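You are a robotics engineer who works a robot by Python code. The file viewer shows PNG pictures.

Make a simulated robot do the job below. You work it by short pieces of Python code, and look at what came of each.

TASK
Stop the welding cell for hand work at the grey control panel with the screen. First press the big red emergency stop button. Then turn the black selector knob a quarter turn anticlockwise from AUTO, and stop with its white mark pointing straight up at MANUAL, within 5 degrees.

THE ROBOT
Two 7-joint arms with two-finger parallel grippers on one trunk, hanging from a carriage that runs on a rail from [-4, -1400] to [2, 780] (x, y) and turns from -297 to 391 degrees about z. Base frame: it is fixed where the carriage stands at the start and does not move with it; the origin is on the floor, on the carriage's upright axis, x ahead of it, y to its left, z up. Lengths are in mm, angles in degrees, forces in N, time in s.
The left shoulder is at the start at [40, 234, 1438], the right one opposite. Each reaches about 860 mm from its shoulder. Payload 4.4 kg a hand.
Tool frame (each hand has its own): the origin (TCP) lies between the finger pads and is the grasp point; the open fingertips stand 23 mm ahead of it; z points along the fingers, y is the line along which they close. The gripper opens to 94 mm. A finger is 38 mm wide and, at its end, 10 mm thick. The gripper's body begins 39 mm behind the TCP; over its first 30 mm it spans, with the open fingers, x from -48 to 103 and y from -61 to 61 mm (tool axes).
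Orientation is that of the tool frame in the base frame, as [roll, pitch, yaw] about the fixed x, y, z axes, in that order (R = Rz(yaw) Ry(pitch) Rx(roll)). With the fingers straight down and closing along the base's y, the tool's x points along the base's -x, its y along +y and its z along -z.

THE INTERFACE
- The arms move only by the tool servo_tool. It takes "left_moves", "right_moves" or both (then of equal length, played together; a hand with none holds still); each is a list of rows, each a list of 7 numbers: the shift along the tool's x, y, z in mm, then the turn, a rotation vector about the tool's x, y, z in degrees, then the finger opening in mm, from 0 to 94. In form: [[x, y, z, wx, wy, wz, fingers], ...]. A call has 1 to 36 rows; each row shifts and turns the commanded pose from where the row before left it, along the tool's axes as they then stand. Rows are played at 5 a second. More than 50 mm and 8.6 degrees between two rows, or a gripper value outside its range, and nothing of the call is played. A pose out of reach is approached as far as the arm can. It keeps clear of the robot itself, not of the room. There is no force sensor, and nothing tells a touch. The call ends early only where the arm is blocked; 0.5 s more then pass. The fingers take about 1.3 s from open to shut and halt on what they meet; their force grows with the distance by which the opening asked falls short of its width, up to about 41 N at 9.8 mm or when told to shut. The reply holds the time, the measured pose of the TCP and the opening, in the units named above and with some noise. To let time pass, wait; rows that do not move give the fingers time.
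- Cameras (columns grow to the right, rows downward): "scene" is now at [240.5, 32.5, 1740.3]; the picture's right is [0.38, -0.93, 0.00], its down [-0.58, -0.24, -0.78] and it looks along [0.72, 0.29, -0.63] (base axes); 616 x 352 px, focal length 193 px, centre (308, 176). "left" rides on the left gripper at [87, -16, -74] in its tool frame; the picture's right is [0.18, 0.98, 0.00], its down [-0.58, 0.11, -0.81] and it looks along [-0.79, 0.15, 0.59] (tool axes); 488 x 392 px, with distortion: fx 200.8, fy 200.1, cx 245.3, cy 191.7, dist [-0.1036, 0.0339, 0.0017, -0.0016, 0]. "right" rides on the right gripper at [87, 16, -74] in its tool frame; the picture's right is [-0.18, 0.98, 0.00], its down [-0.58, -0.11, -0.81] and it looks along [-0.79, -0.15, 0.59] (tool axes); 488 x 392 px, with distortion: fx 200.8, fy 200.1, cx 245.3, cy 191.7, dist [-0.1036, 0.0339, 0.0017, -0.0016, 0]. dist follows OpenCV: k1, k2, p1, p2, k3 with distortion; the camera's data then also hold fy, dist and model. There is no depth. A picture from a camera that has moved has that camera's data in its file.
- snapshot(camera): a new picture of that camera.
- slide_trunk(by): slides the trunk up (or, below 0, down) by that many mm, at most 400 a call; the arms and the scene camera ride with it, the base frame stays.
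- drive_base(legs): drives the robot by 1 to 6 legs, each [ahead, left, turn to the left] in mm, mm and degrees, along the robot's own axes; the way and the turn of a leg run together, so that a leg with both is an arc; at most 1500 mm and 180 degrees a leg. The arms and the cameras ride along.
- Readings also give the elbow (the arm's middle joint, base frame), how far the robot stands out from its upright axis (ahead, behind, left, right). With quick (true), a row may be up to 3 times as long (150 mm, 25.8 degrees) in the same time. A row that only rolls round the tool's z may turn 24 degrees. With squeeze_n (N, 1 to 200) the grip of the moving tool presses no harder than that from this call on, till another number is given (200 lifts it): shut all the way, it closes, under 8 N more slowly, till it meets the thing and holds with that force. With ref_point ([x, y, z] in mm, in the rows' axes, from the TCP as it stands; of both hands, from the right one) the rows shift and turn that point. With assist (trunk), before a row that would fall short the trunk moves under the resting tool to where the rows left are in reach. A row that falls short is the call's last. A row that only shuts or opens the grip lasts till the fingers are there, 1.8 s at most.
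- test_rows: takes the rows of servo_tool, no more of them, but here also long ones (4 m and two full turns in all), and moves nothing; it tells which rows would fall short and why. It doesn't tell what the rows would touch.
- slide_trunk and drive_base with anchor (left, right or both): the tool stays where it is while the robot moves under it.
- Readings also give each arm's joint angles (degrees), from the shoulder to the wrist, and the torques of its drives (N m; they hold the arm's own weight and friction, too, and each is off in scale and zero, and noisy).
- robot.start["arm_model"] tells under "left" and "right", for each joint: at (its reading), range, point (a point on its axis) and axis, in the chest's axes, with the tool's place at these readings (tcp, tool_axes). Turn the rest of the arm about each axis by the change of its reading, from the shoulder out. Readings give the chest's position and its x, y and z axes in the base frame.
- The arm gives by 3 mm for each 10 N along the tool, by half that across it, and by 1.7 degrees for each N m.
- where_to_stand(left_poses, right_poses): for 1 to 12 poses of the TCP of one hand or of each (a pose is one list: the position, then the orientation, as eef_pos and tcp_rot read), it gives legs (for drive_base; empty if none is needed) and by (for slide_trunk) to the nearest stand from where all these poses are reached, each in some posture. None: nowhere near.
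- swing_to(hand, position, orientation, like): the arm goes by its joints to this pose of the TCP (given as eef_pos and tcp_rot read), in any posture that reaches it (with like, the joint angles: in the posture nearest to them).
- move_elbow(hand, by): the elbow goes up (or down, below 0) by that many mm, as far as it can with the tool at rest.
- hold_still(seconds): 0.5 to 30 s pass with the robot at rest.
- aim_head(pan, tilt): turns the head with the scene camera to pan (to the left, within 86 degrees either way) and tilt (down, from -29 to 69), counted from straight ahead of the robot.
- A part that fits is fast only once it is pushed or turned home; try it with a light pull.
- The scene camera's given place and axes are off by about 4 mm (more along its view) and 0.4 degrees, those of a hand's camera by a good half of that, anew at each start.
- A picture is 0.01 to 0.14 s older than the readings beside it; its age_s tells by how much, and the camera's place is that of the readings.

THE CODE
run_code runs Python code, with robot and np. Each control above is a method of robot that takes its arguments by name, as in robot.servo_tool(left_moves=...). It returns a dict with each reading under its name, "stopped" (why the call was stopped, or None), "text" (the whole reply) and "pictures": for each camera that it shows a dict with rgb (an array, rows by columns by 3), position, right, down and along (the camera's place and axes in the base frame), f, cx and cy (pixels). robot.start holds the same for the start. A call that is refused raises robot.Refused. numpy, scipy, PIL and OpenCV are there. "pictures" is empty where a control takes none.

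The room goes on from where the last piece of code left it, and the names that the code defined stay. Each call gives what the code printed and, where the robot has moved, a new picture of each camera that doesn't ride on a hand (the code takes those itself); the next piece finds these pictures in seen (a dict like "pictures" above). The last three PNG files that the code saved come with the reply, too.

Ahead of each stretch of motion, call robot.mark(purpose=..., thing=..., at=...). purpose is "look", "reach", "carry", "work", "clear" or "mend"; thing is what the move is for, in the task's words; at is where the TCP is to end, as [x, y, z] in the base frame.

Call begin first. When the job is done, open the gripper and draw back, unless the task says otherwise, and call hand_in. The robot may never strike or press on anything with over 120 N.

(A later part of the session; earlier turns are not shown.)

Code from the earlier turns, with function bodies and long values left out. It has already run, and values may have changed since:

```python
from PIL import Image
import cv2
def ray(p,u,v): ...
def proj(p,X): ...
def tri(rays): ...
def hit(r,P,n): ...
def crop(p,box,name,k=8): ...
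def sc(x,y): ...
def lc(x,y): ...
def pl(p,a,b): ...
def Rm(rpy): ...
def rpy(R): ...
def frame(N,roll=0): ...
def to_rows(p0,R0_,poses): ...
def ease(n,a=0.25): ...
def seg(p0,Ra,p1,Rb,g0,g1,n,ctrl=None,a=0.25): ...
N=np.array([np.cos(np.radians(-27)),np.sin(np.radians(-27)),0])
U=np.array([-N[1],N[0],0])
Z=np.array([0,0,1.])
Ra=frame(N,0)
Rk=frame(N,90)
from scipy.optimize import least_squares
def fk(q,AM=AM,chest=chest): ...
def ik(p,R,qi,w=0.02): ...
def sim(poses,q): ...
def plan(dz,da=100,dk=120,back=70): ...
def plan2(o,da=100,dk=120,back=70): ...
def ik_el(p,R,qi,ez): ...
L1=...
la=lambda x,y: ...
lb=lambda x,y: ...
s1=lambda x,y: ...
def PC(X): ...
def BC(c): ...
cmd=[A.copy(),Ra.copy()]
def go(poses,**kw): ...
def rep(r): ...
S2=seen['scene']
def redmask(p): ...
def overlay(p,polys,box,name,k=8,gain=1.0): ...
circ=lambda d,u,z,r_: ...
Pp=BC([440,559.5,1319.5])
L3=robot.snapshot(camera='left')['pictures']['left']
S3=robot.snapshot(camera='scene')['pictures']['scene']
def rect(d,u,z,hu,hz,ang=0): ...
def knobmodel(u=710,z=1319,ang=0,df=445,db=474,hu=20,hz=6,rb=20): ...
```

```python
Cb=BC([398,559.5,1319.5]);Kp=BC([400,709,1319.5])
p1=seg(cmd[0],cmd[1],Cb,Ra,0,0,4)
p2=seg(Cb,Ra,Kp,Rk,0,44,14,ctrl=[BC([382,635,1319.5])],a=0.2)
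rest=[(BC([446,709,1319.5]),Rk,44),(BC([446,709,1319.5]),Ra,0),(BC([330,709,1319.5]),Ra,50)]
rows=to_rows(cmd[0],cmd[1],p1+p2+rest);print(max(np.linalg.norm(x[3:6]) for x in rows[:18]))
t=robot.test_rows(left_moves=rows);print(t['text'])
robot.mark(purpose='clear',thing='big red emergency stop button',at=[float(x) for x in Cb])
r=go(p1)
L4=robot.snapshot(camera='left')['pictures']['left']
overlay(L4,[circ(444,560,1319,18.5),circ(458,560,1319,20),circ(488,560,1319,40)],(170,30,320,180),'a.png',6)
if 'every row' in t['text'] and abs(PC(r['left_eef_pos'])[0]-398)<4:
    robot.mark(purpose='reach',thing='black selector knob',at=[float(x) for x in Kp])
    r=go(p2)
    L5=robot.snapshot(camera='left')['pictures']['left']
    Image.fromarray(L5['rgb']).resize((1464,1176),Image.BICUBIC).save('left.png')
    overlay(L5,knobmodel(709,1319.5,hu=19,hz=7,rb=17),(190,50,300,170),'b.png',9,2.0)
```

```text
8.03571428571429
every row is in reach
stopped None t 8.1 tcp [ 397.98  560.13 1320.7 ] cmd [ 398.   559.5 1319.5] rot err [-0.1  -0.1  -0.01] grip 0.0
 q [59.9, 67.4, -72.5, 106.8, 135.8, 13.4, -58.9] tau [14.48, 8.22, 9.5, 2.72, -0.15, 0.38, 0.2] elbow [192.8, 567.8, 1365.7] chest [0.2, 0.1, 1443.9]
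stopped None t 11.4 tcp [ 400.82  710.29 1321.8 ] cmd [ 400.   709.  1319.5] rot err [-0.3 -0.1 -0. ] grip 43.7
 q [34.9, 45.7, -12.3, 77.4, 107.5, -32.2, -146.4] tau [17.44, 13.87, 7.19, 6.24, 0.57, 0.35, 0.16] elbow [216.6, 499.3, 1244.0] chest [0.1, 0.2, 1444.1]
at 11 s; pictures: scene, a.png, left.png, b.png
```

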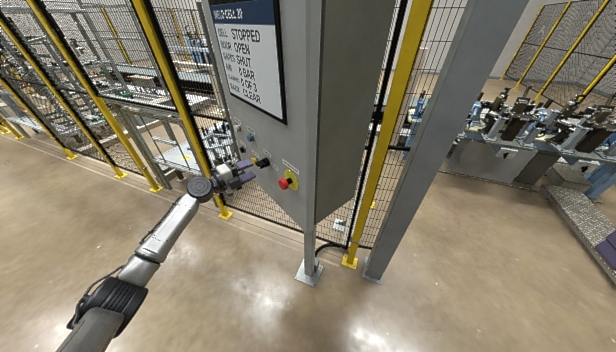

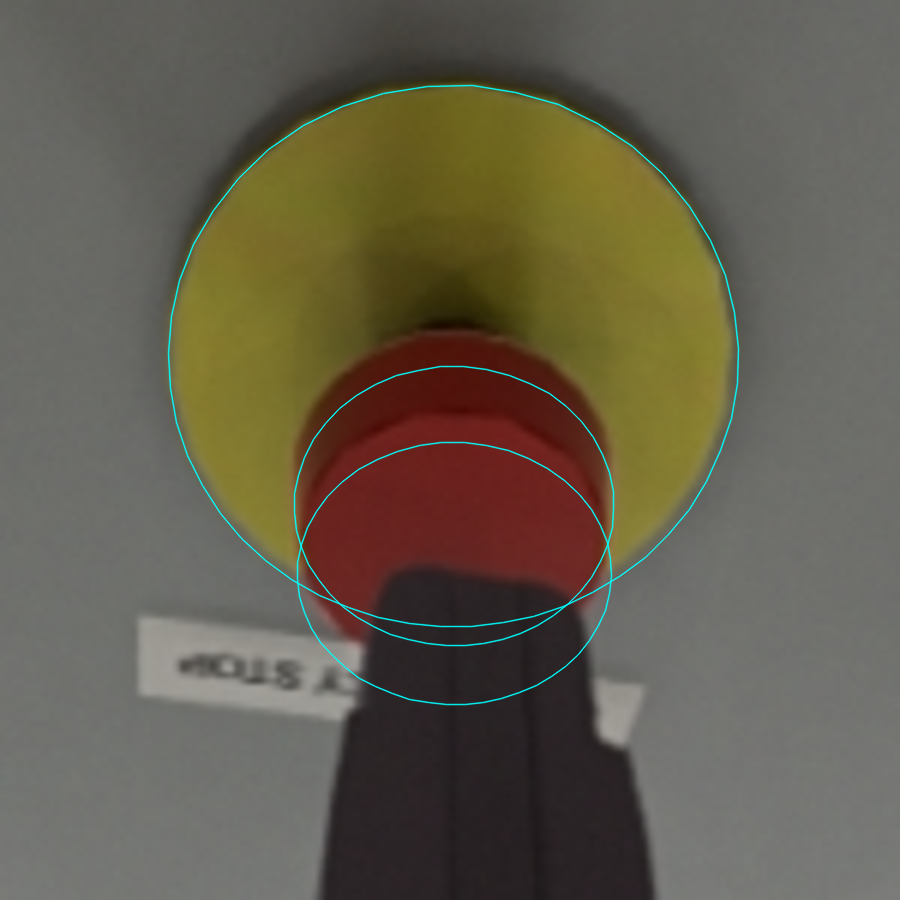

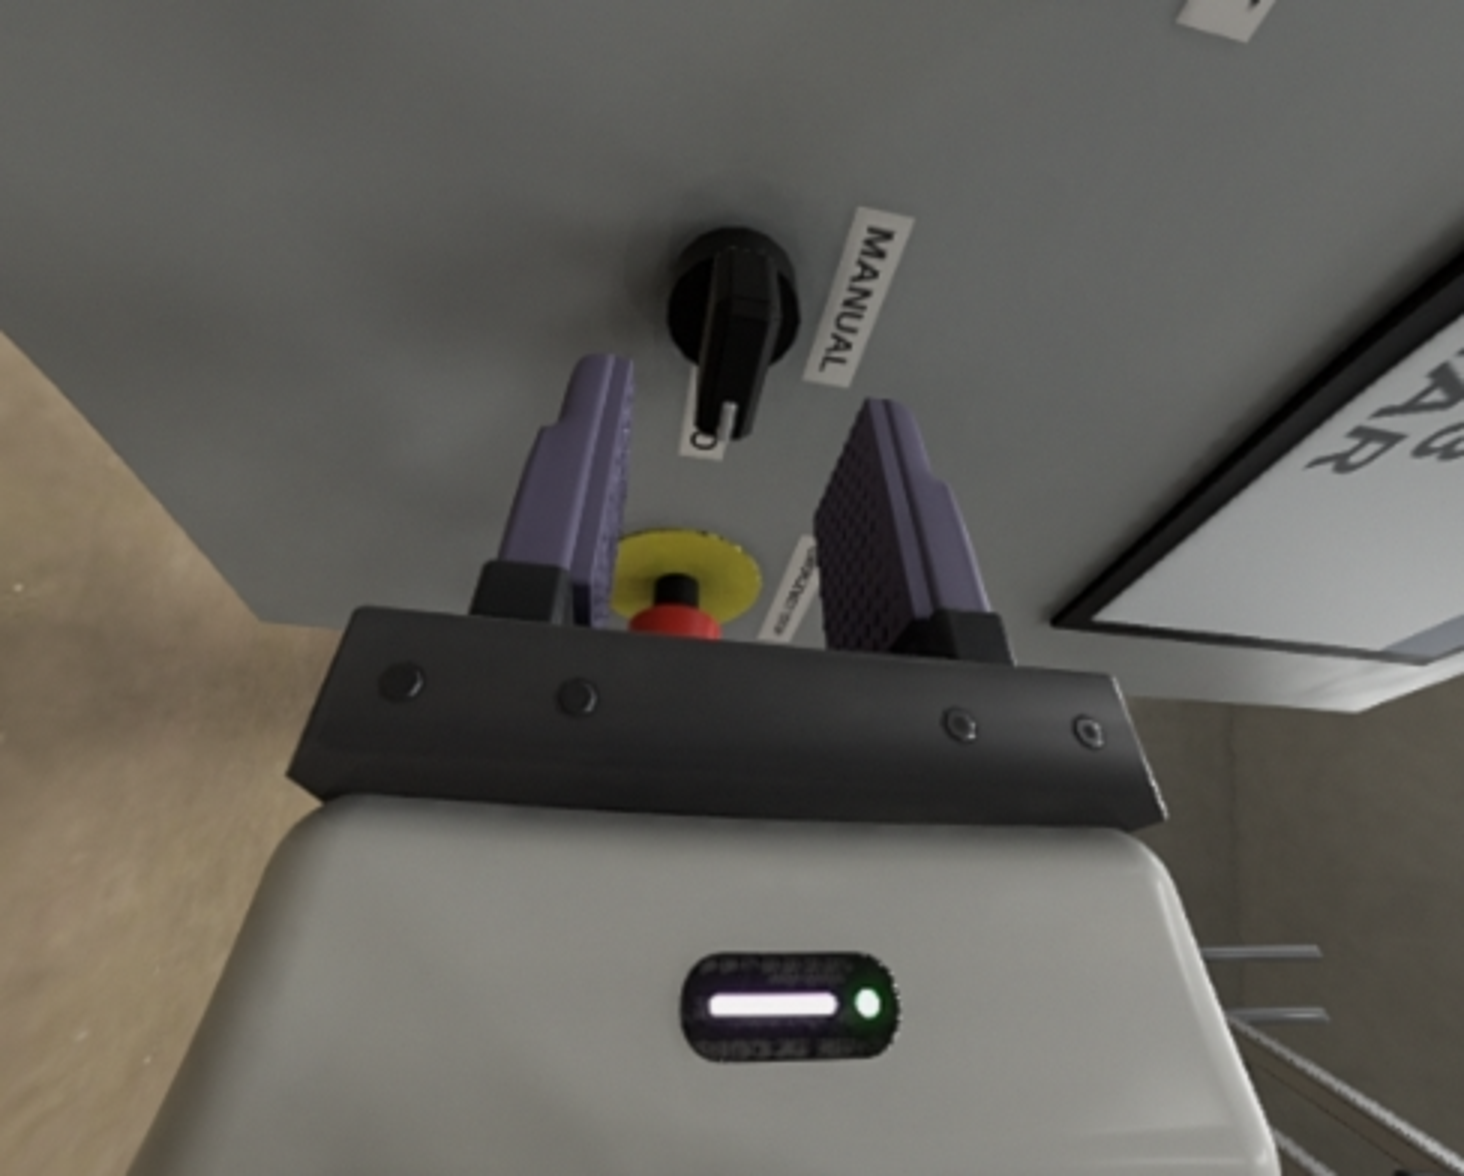

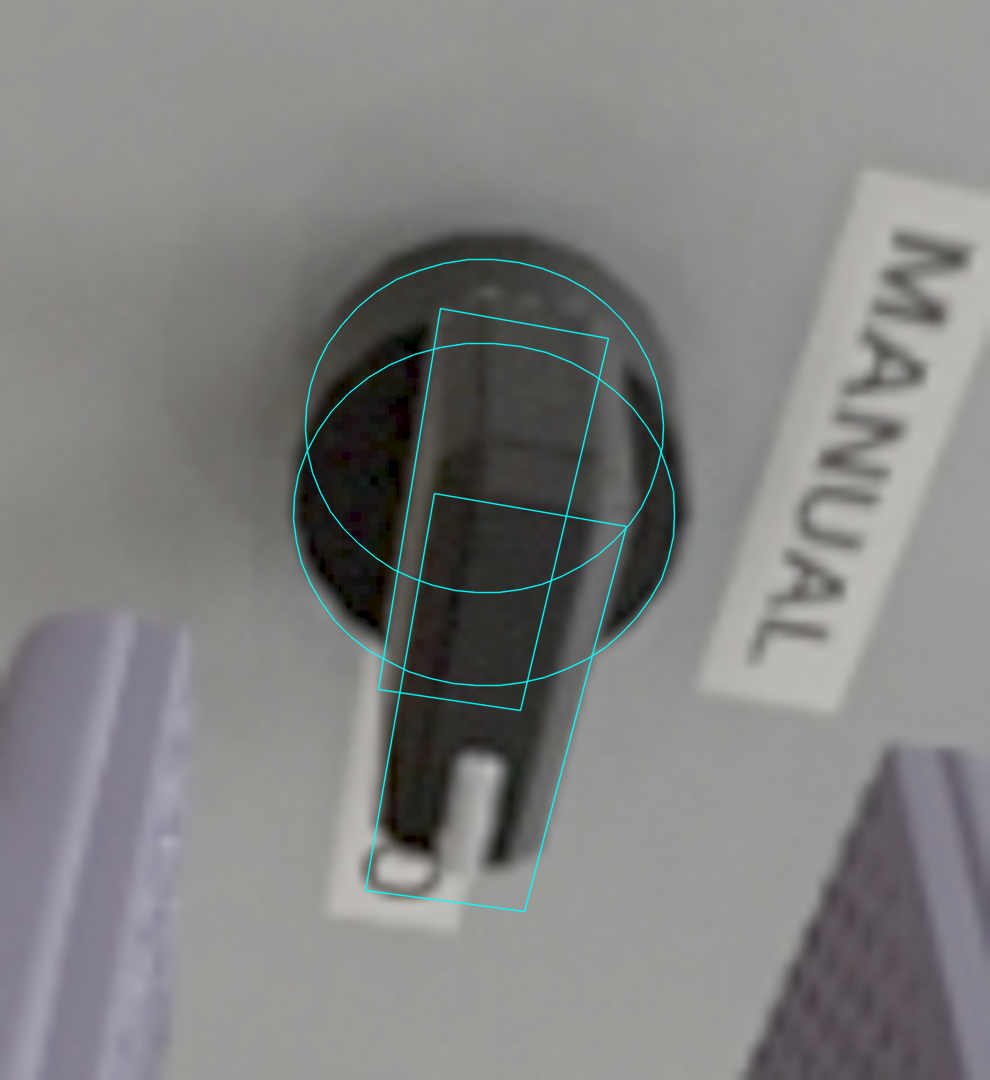

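```python
l5=lambda x,y:(190+x/9,50+y/9)
pt,Rt=np.array(r['left_eef_pos']),Rm(r['left_tcp_rot'])
for q in (l5(188,622),l5(886,745)):
    X=hit(ray(L5,*q),pt+23*Rt[:,2],Rt[:,2]);print('fingertip corner in tool',Rt.T@(X-pt))
obs={'man_TR':[(L1,lb(218,518)),(L2,(1039/3,483/3)),(L5,l5(836,716))],
 'man_BR':[(L1,lb(273,420)),(L2,(1059/3,451/3)),(L5,l5(696,690))],
 'man_TL':[(L1,lb(533,584)),(L5,(915/3,218/3))],
 'man_BL':[(L1,lb(592,494)),(L5,l5(864,168))],
 'auto_BR':[(L1,lb(128,104)),(L2,(1014/3,341/3)),(L5,l5(326,916))],
 'auto_TR':[(L1,lb(78,230)),(L2,(989/3,386/3)),(L5,l5(458,934))],
 'mark':[(L1,(340+468/14,62+600/14)),(L2,(370+505/13,112+738/13)),(L5,l5(472,818))]}
for k,v in obs.items():
    X,e=tri([ray(p,*q) for p,q in v]);print(k,PC(X),np.round(e,1))
# knob base outline on the panel plane, seen in L5
for dep in (489,491,493):
    P=np.array([PC(hit(ray(L5,*l5(*q)),dep*N,N))[1:] for q in((487,233),(400,255),(340,310),(575,252),(640,305),(668,365))])
    s_=least_squares(lambda c:np.linalg.norm(P-c[:2],axis=1)-c[2],[709,1319,17]);print(dep,s_.x)
t=robot.test_rows(left_moves=to_rows(cmd[0],cmd[1],[(BC([446,710,1319.5]),Rk,44),(BC([446,710,1319.5]),Ra,0),(BC([330,710,1319.5]),Ra,50)]));print(t['text'])
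```

```text
fingertip corner in tool [ 18.49 -24.54  23.  ]
fingertip corner in tool [17.64 21.15 23.  ]
man_TR [ 492.9   682.41 1363.78] [0.2 0.1 0.2]
man_BR [ 493.78  682.08 1347.99] [1.2 1.2 0. ]
man_TL [ 493.06  738.92 1363.39] [0.3 0.3]
man_BL [ 493.76  738.49 1347.54] [0.4 0.4]
auto_BR [ 493.29  641.69 1311.7 ] [0.7 0.7 0.1]
auto_TR [ 492.89  642.09 1328.  ] [0.6 0.4 0.2]
mark [ 445.8   698.71 1320.27] [0.6 0.5 0.1]
489 [ 711.88 1319.74   16.92]
491 [ 710.85 1319.93   17.13]
493 [ 709.82 1320.13   17.33]
every row is in reach
at 11 s; pictures: scene
```

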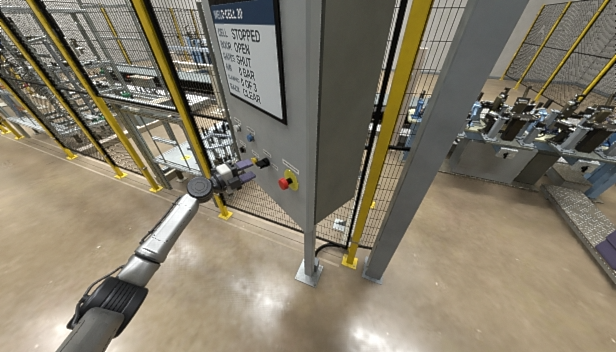

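```python
G=BC([446.5,709.5,1319.7])
robot.mark(purpose='reach',thing='black selector knob',at=[float(x) for x in G])
r=go(seg(cmd[0],cmd[1],G,Rk,44,30,6)+[(G,Rk,0)])
L6=robot.snapshot(camera='left')['pictures']['left']
overlay(L6,knobmodel(710,1320,df=446,db=477,hu=19,hz=7,rb=17),(170,70,330,220),'b.png',7,1.8)
```

```text
stopped None t 13.6 tcp [ 446.06  707.86 1320.  ] cmd [ 446.5  709.5 1319.7] rot err [-0.1 -0.   0. ] grip 14.9
 q [42.1, 40.1, -15.2, 69.3, 104.8, -33.5, -148.7] tau [19.62, 12.26, 5.98, 6.26, 0.42, 0.37, 0.18] elbow [258.2, 471.7, 1246.8] chest [0.1, 0.1, 1444.2]
at 14 s; pictures: scene, b.png
```

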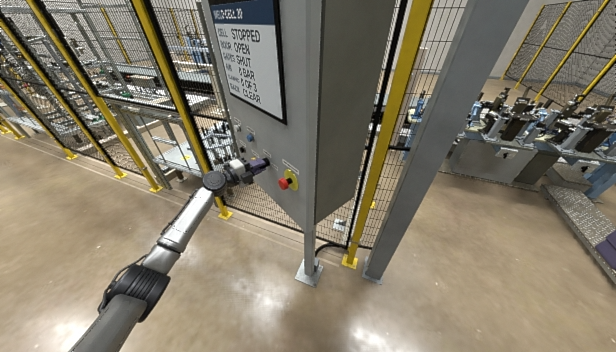

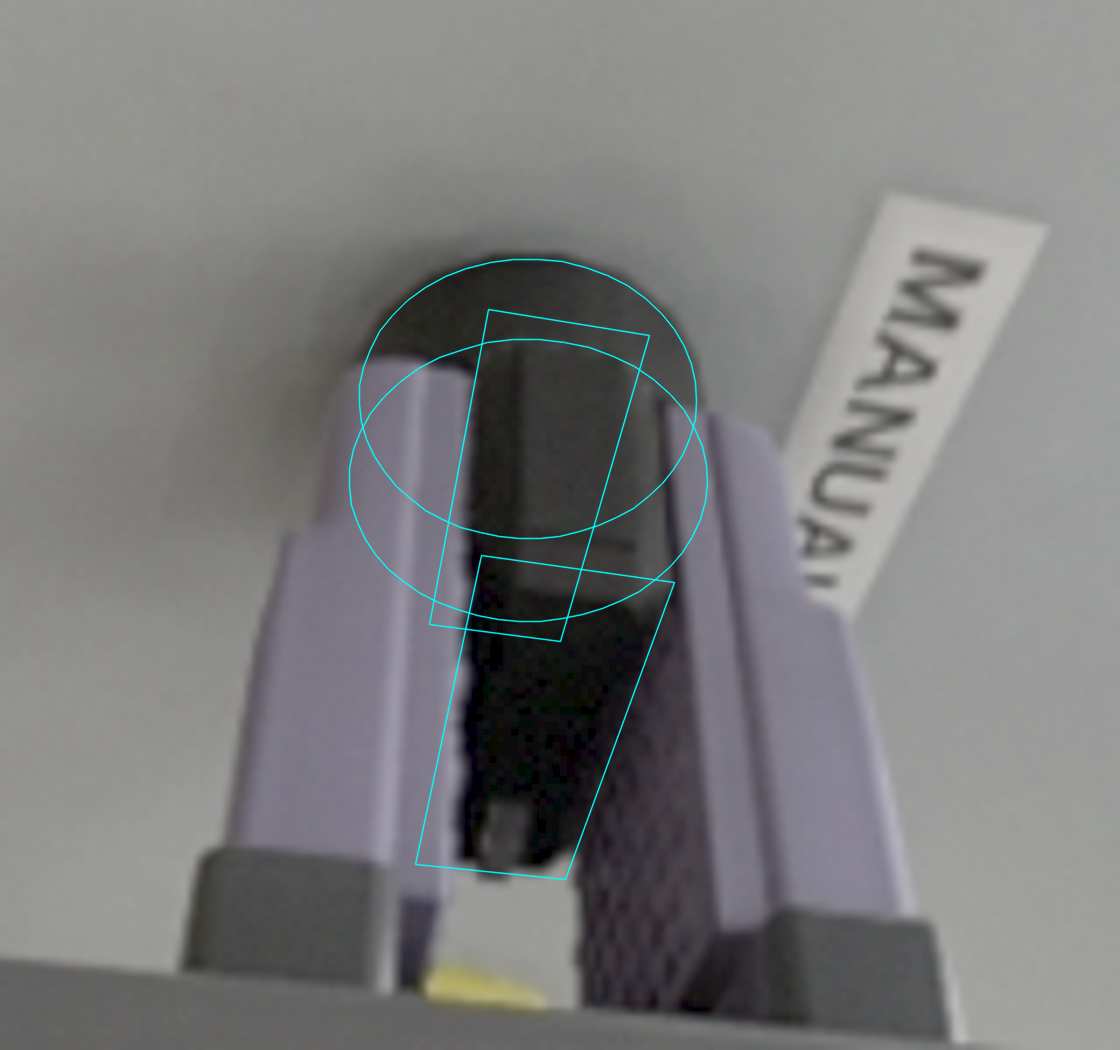

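```python
E=BC([446.5,710,1321.2])
path=seg(cmd[0],cmd[1],E,Ra,0,0,14,a=0.2)
t=robot.test_rows(left_moves=to_rows(cmd[0],cmd[1],path));print(t['text'])
if 'every row' in t['text']:
    robot.mark(purpose='work',thing='black selector knob',at=[float(x) for x in E])
    r=go(path)
    L7=robot.snapshot(camera='left')['pictures']['left']
    overlay(L7,knobmodel(710,1320,90,df=446,db=477,hu=19,hz=7,rb=17),(170,70,330,220),'b.png',7,1.8)
    Image.fromarray(L7['rgb']).resize((1464,1176),Image.BICUBIC).save('left.png')
```

```text
every row is in reach
stopped None t 16.7 tcp [ 445.73  710.05 1321.1 ] cmd [ 446.5  710.  1321.2] rot err [ 0.3  -0.2  -0.01] grip 14.9
 q [45.7, 46.2, -27.8, 69.2, 119.5, -26.8, -64.2] tau [19.7, 11.47, 7.1, 6.03, 0.56, 0.33, 0.51] elbow [251.5, 494.8, 1275.4] chest [0.2, 1.1, 1442.7]
at 17 s; pictures: scene, b.png, left.png
```

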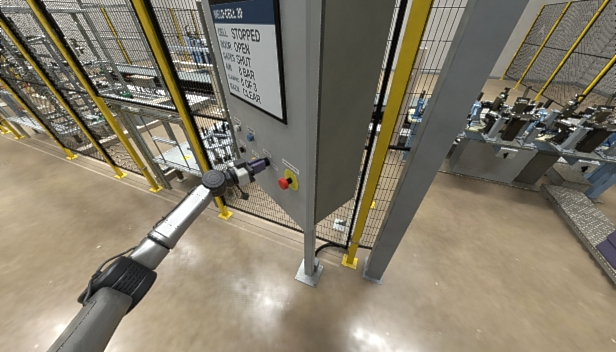

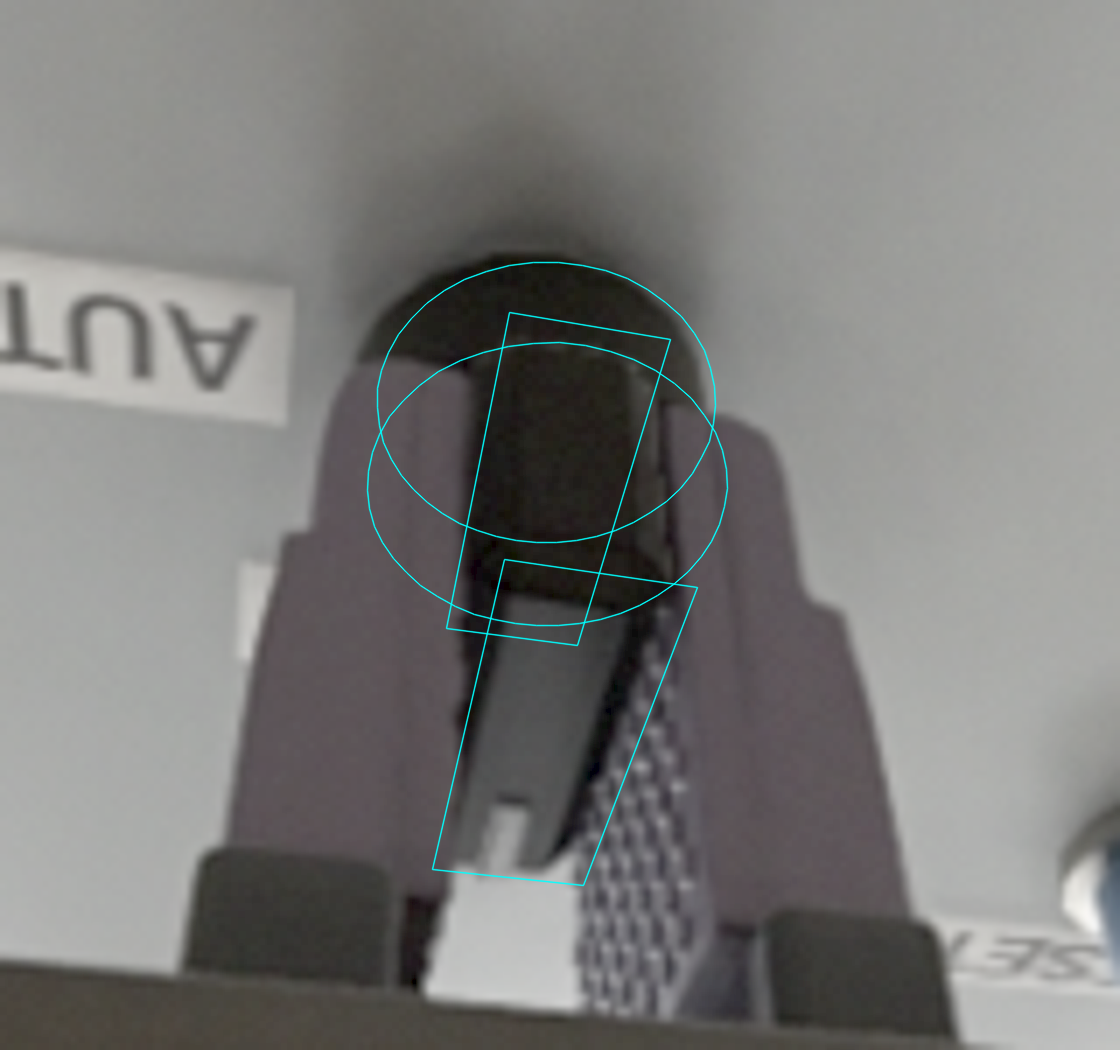

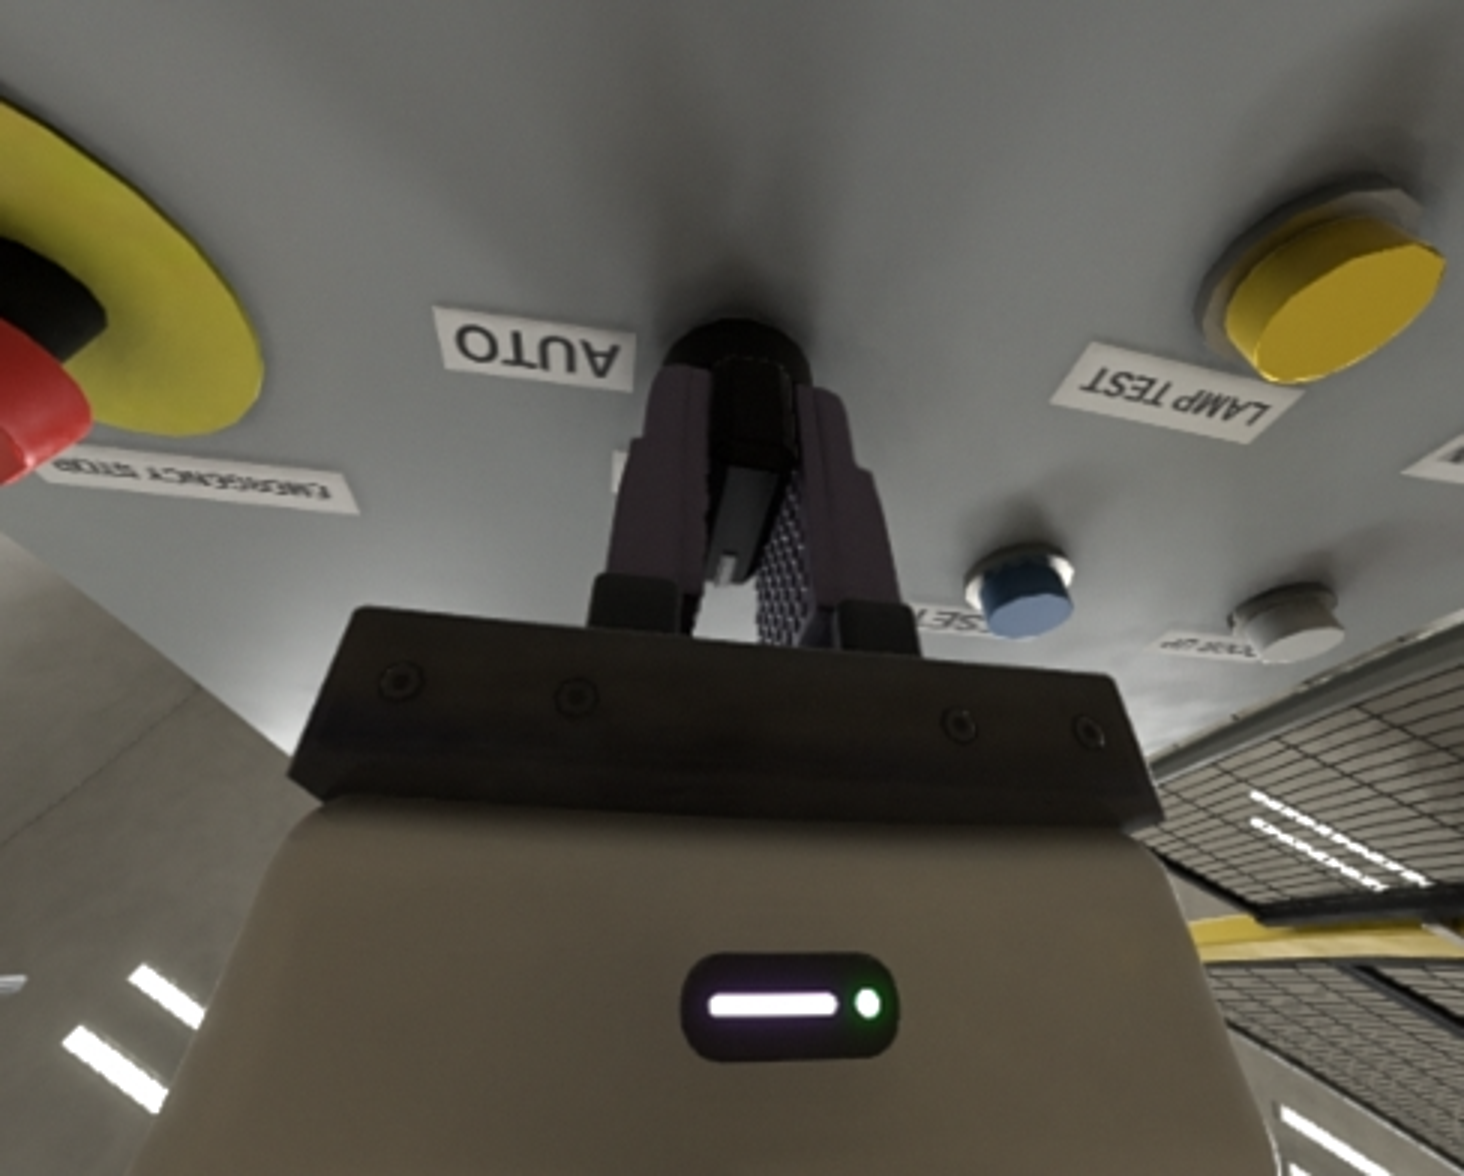

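```python
F=BC([335,710,1321.2])
robot.mark(purpose='clear',thing='black selector knob',at=[float(x) for x in F])
r=go([(E,Ra,40)]+seg(E,Ra,F,Ra,40,94,8))
L8=robot.snapshot(camera='left')['pictures']['left']
S8=robot.snapshot(camera='scene')['pictures']['scene']
def rectify(p,dep,u0,z0,hu,hz,k=10):
    us=u0+hu-(np.arange(2*hu*k)+.5)/k; zs=z0+hz-(np.arange(2*hz*k)+.5)/k
    UU,ZZ=np.meshgrid(us,zs)
    X=dep*N+UU[...,None]*U+ZZ[...,None]*Z-p['position']
    x,y,z=X@p['right'],X@p['down'],X@p['along'];x=x/z;y=y/z
    k1,k2,p1,p2,k3=p['dist'];r2=x*x+y*y;f=1+k1*r2+k2*r2*r2
    xd,yd=x*f+2*p1*x*y+p2*(r2+2*x*x),y*f+p1*(r2+2*y*y)+2*p2*x*y
    return cv2.remap(p['rgb'],(p['cx']+p['f']*xd-.5).astype(np.float32),(p['cy']+p['fy']*yd-.5).astype(np.float32),cv2.INTER_CUBIC)
im=rectify(L8,446,710,1320,45,50)
im=np.ascontiguousarray((255*(im/255.)**(1/1.8)).astype(np.uint8))
for x in (370,450,530): cv2.line(im,(x,0),(x,1000),(0,255,255),1)
Image.fromarray(im).save('a.png')
Image.fromarray(L8['rgb']).rotate(180).resize((1464,1176),Image.BICUBIC).save('left.png')
crop(S8,(200,0,320,220),'c.png',5)
```

```text
stopped None t 19.2 tcp [ 334.23  710.36 1320.8 ] cmd [ 335.   710.  1321.2] rot err [-0.3  -0.08  0.06] grip 91.4
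 q [25.2, 59.2, -15.0, 86.3, 127.6, -24.5, -64.5] tau [14.2, 16.49, 8.66, 4.5, 0.57, 0.18, 0.12] elbow [150.5, 548.7, 1277.8] chest [0.2, -0.1, 1443.6]
at 19 s; pictures: scene, a.png, left.png, c.png
```

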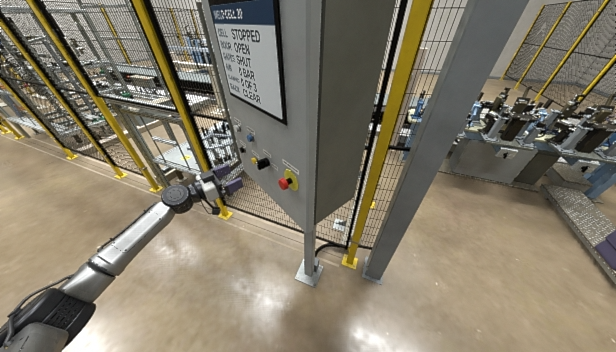

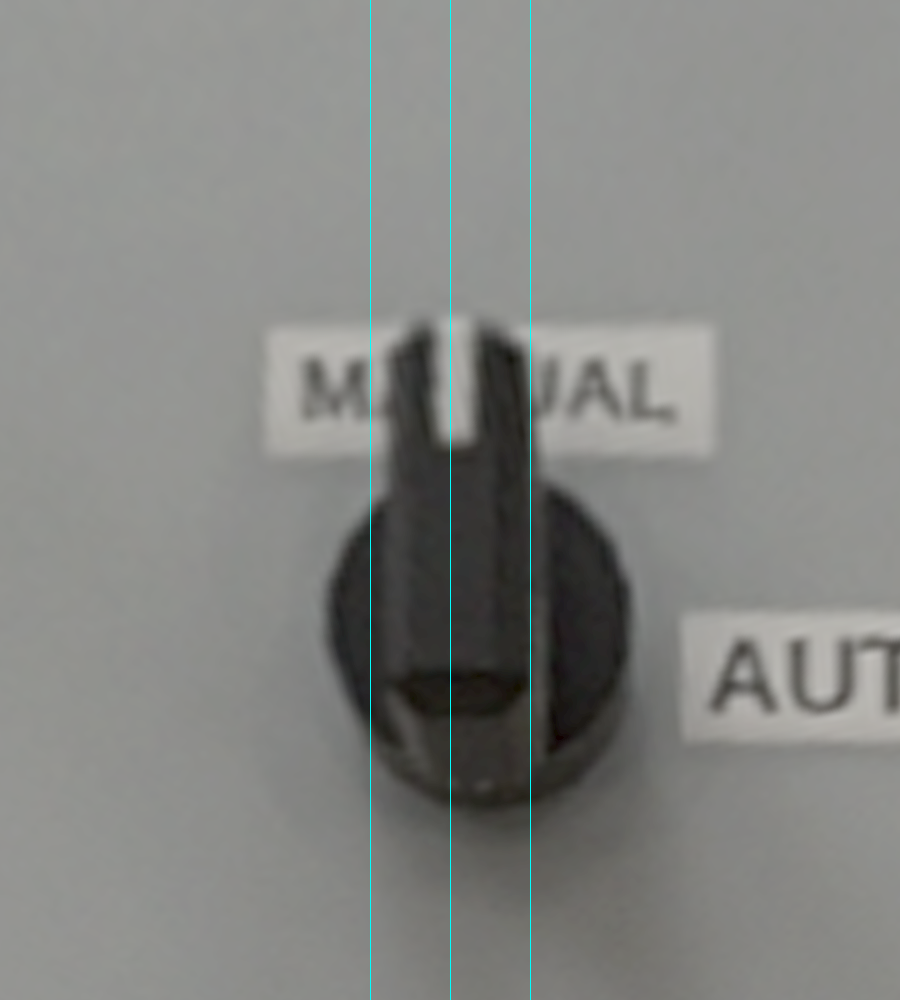

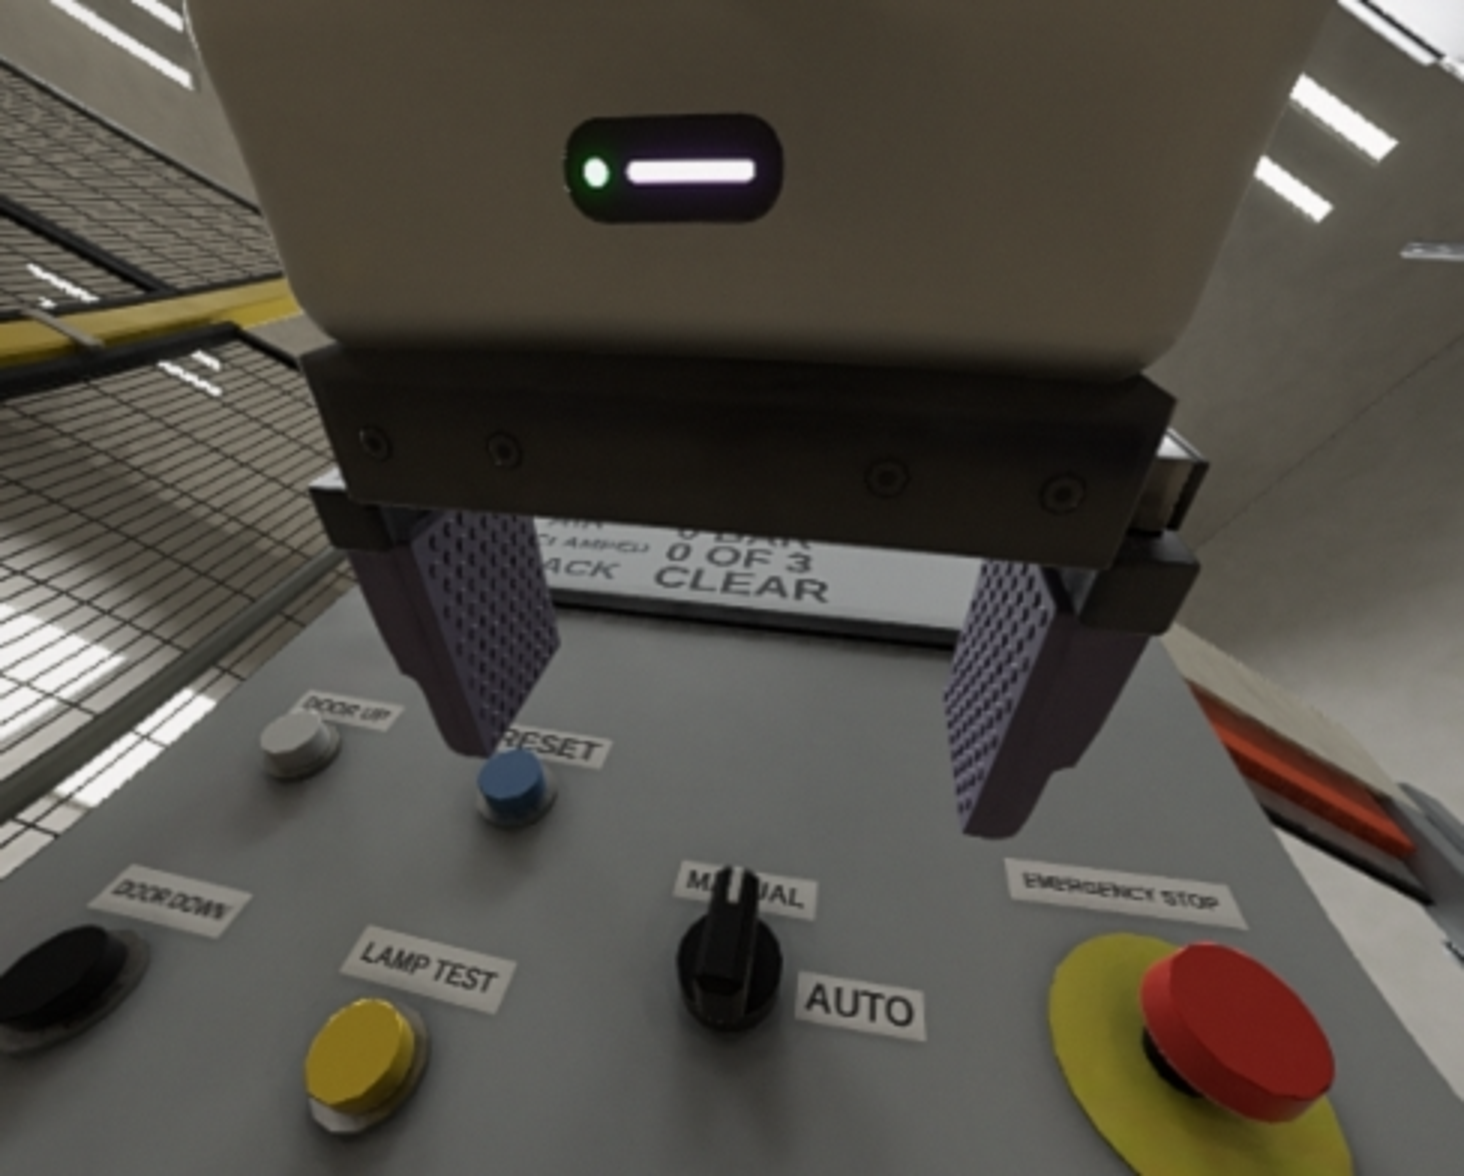

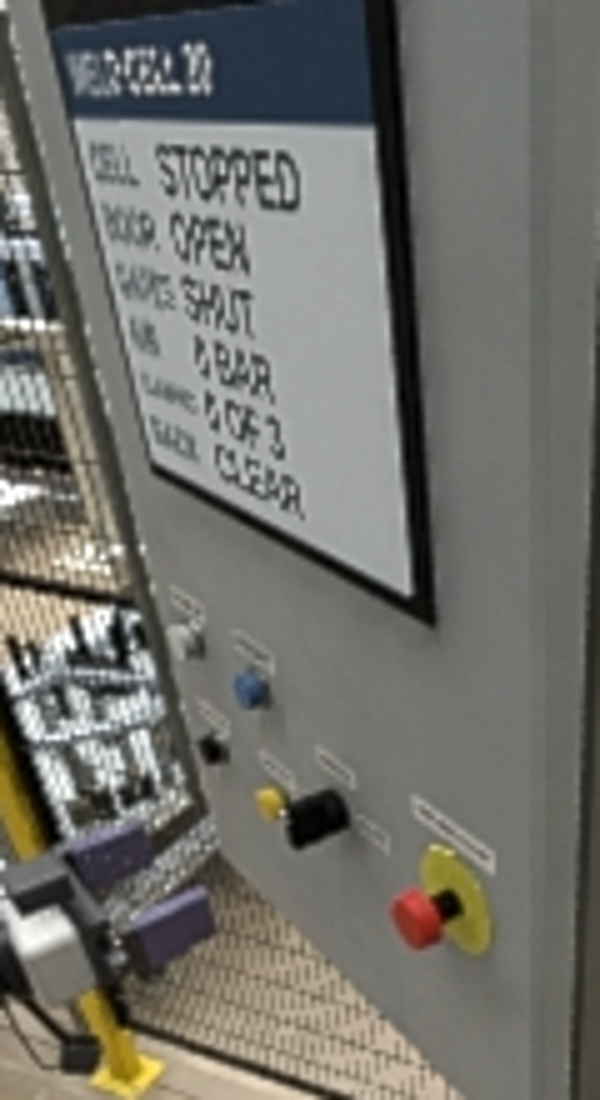

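Request:
hand_in()

```text
Handed in.
```

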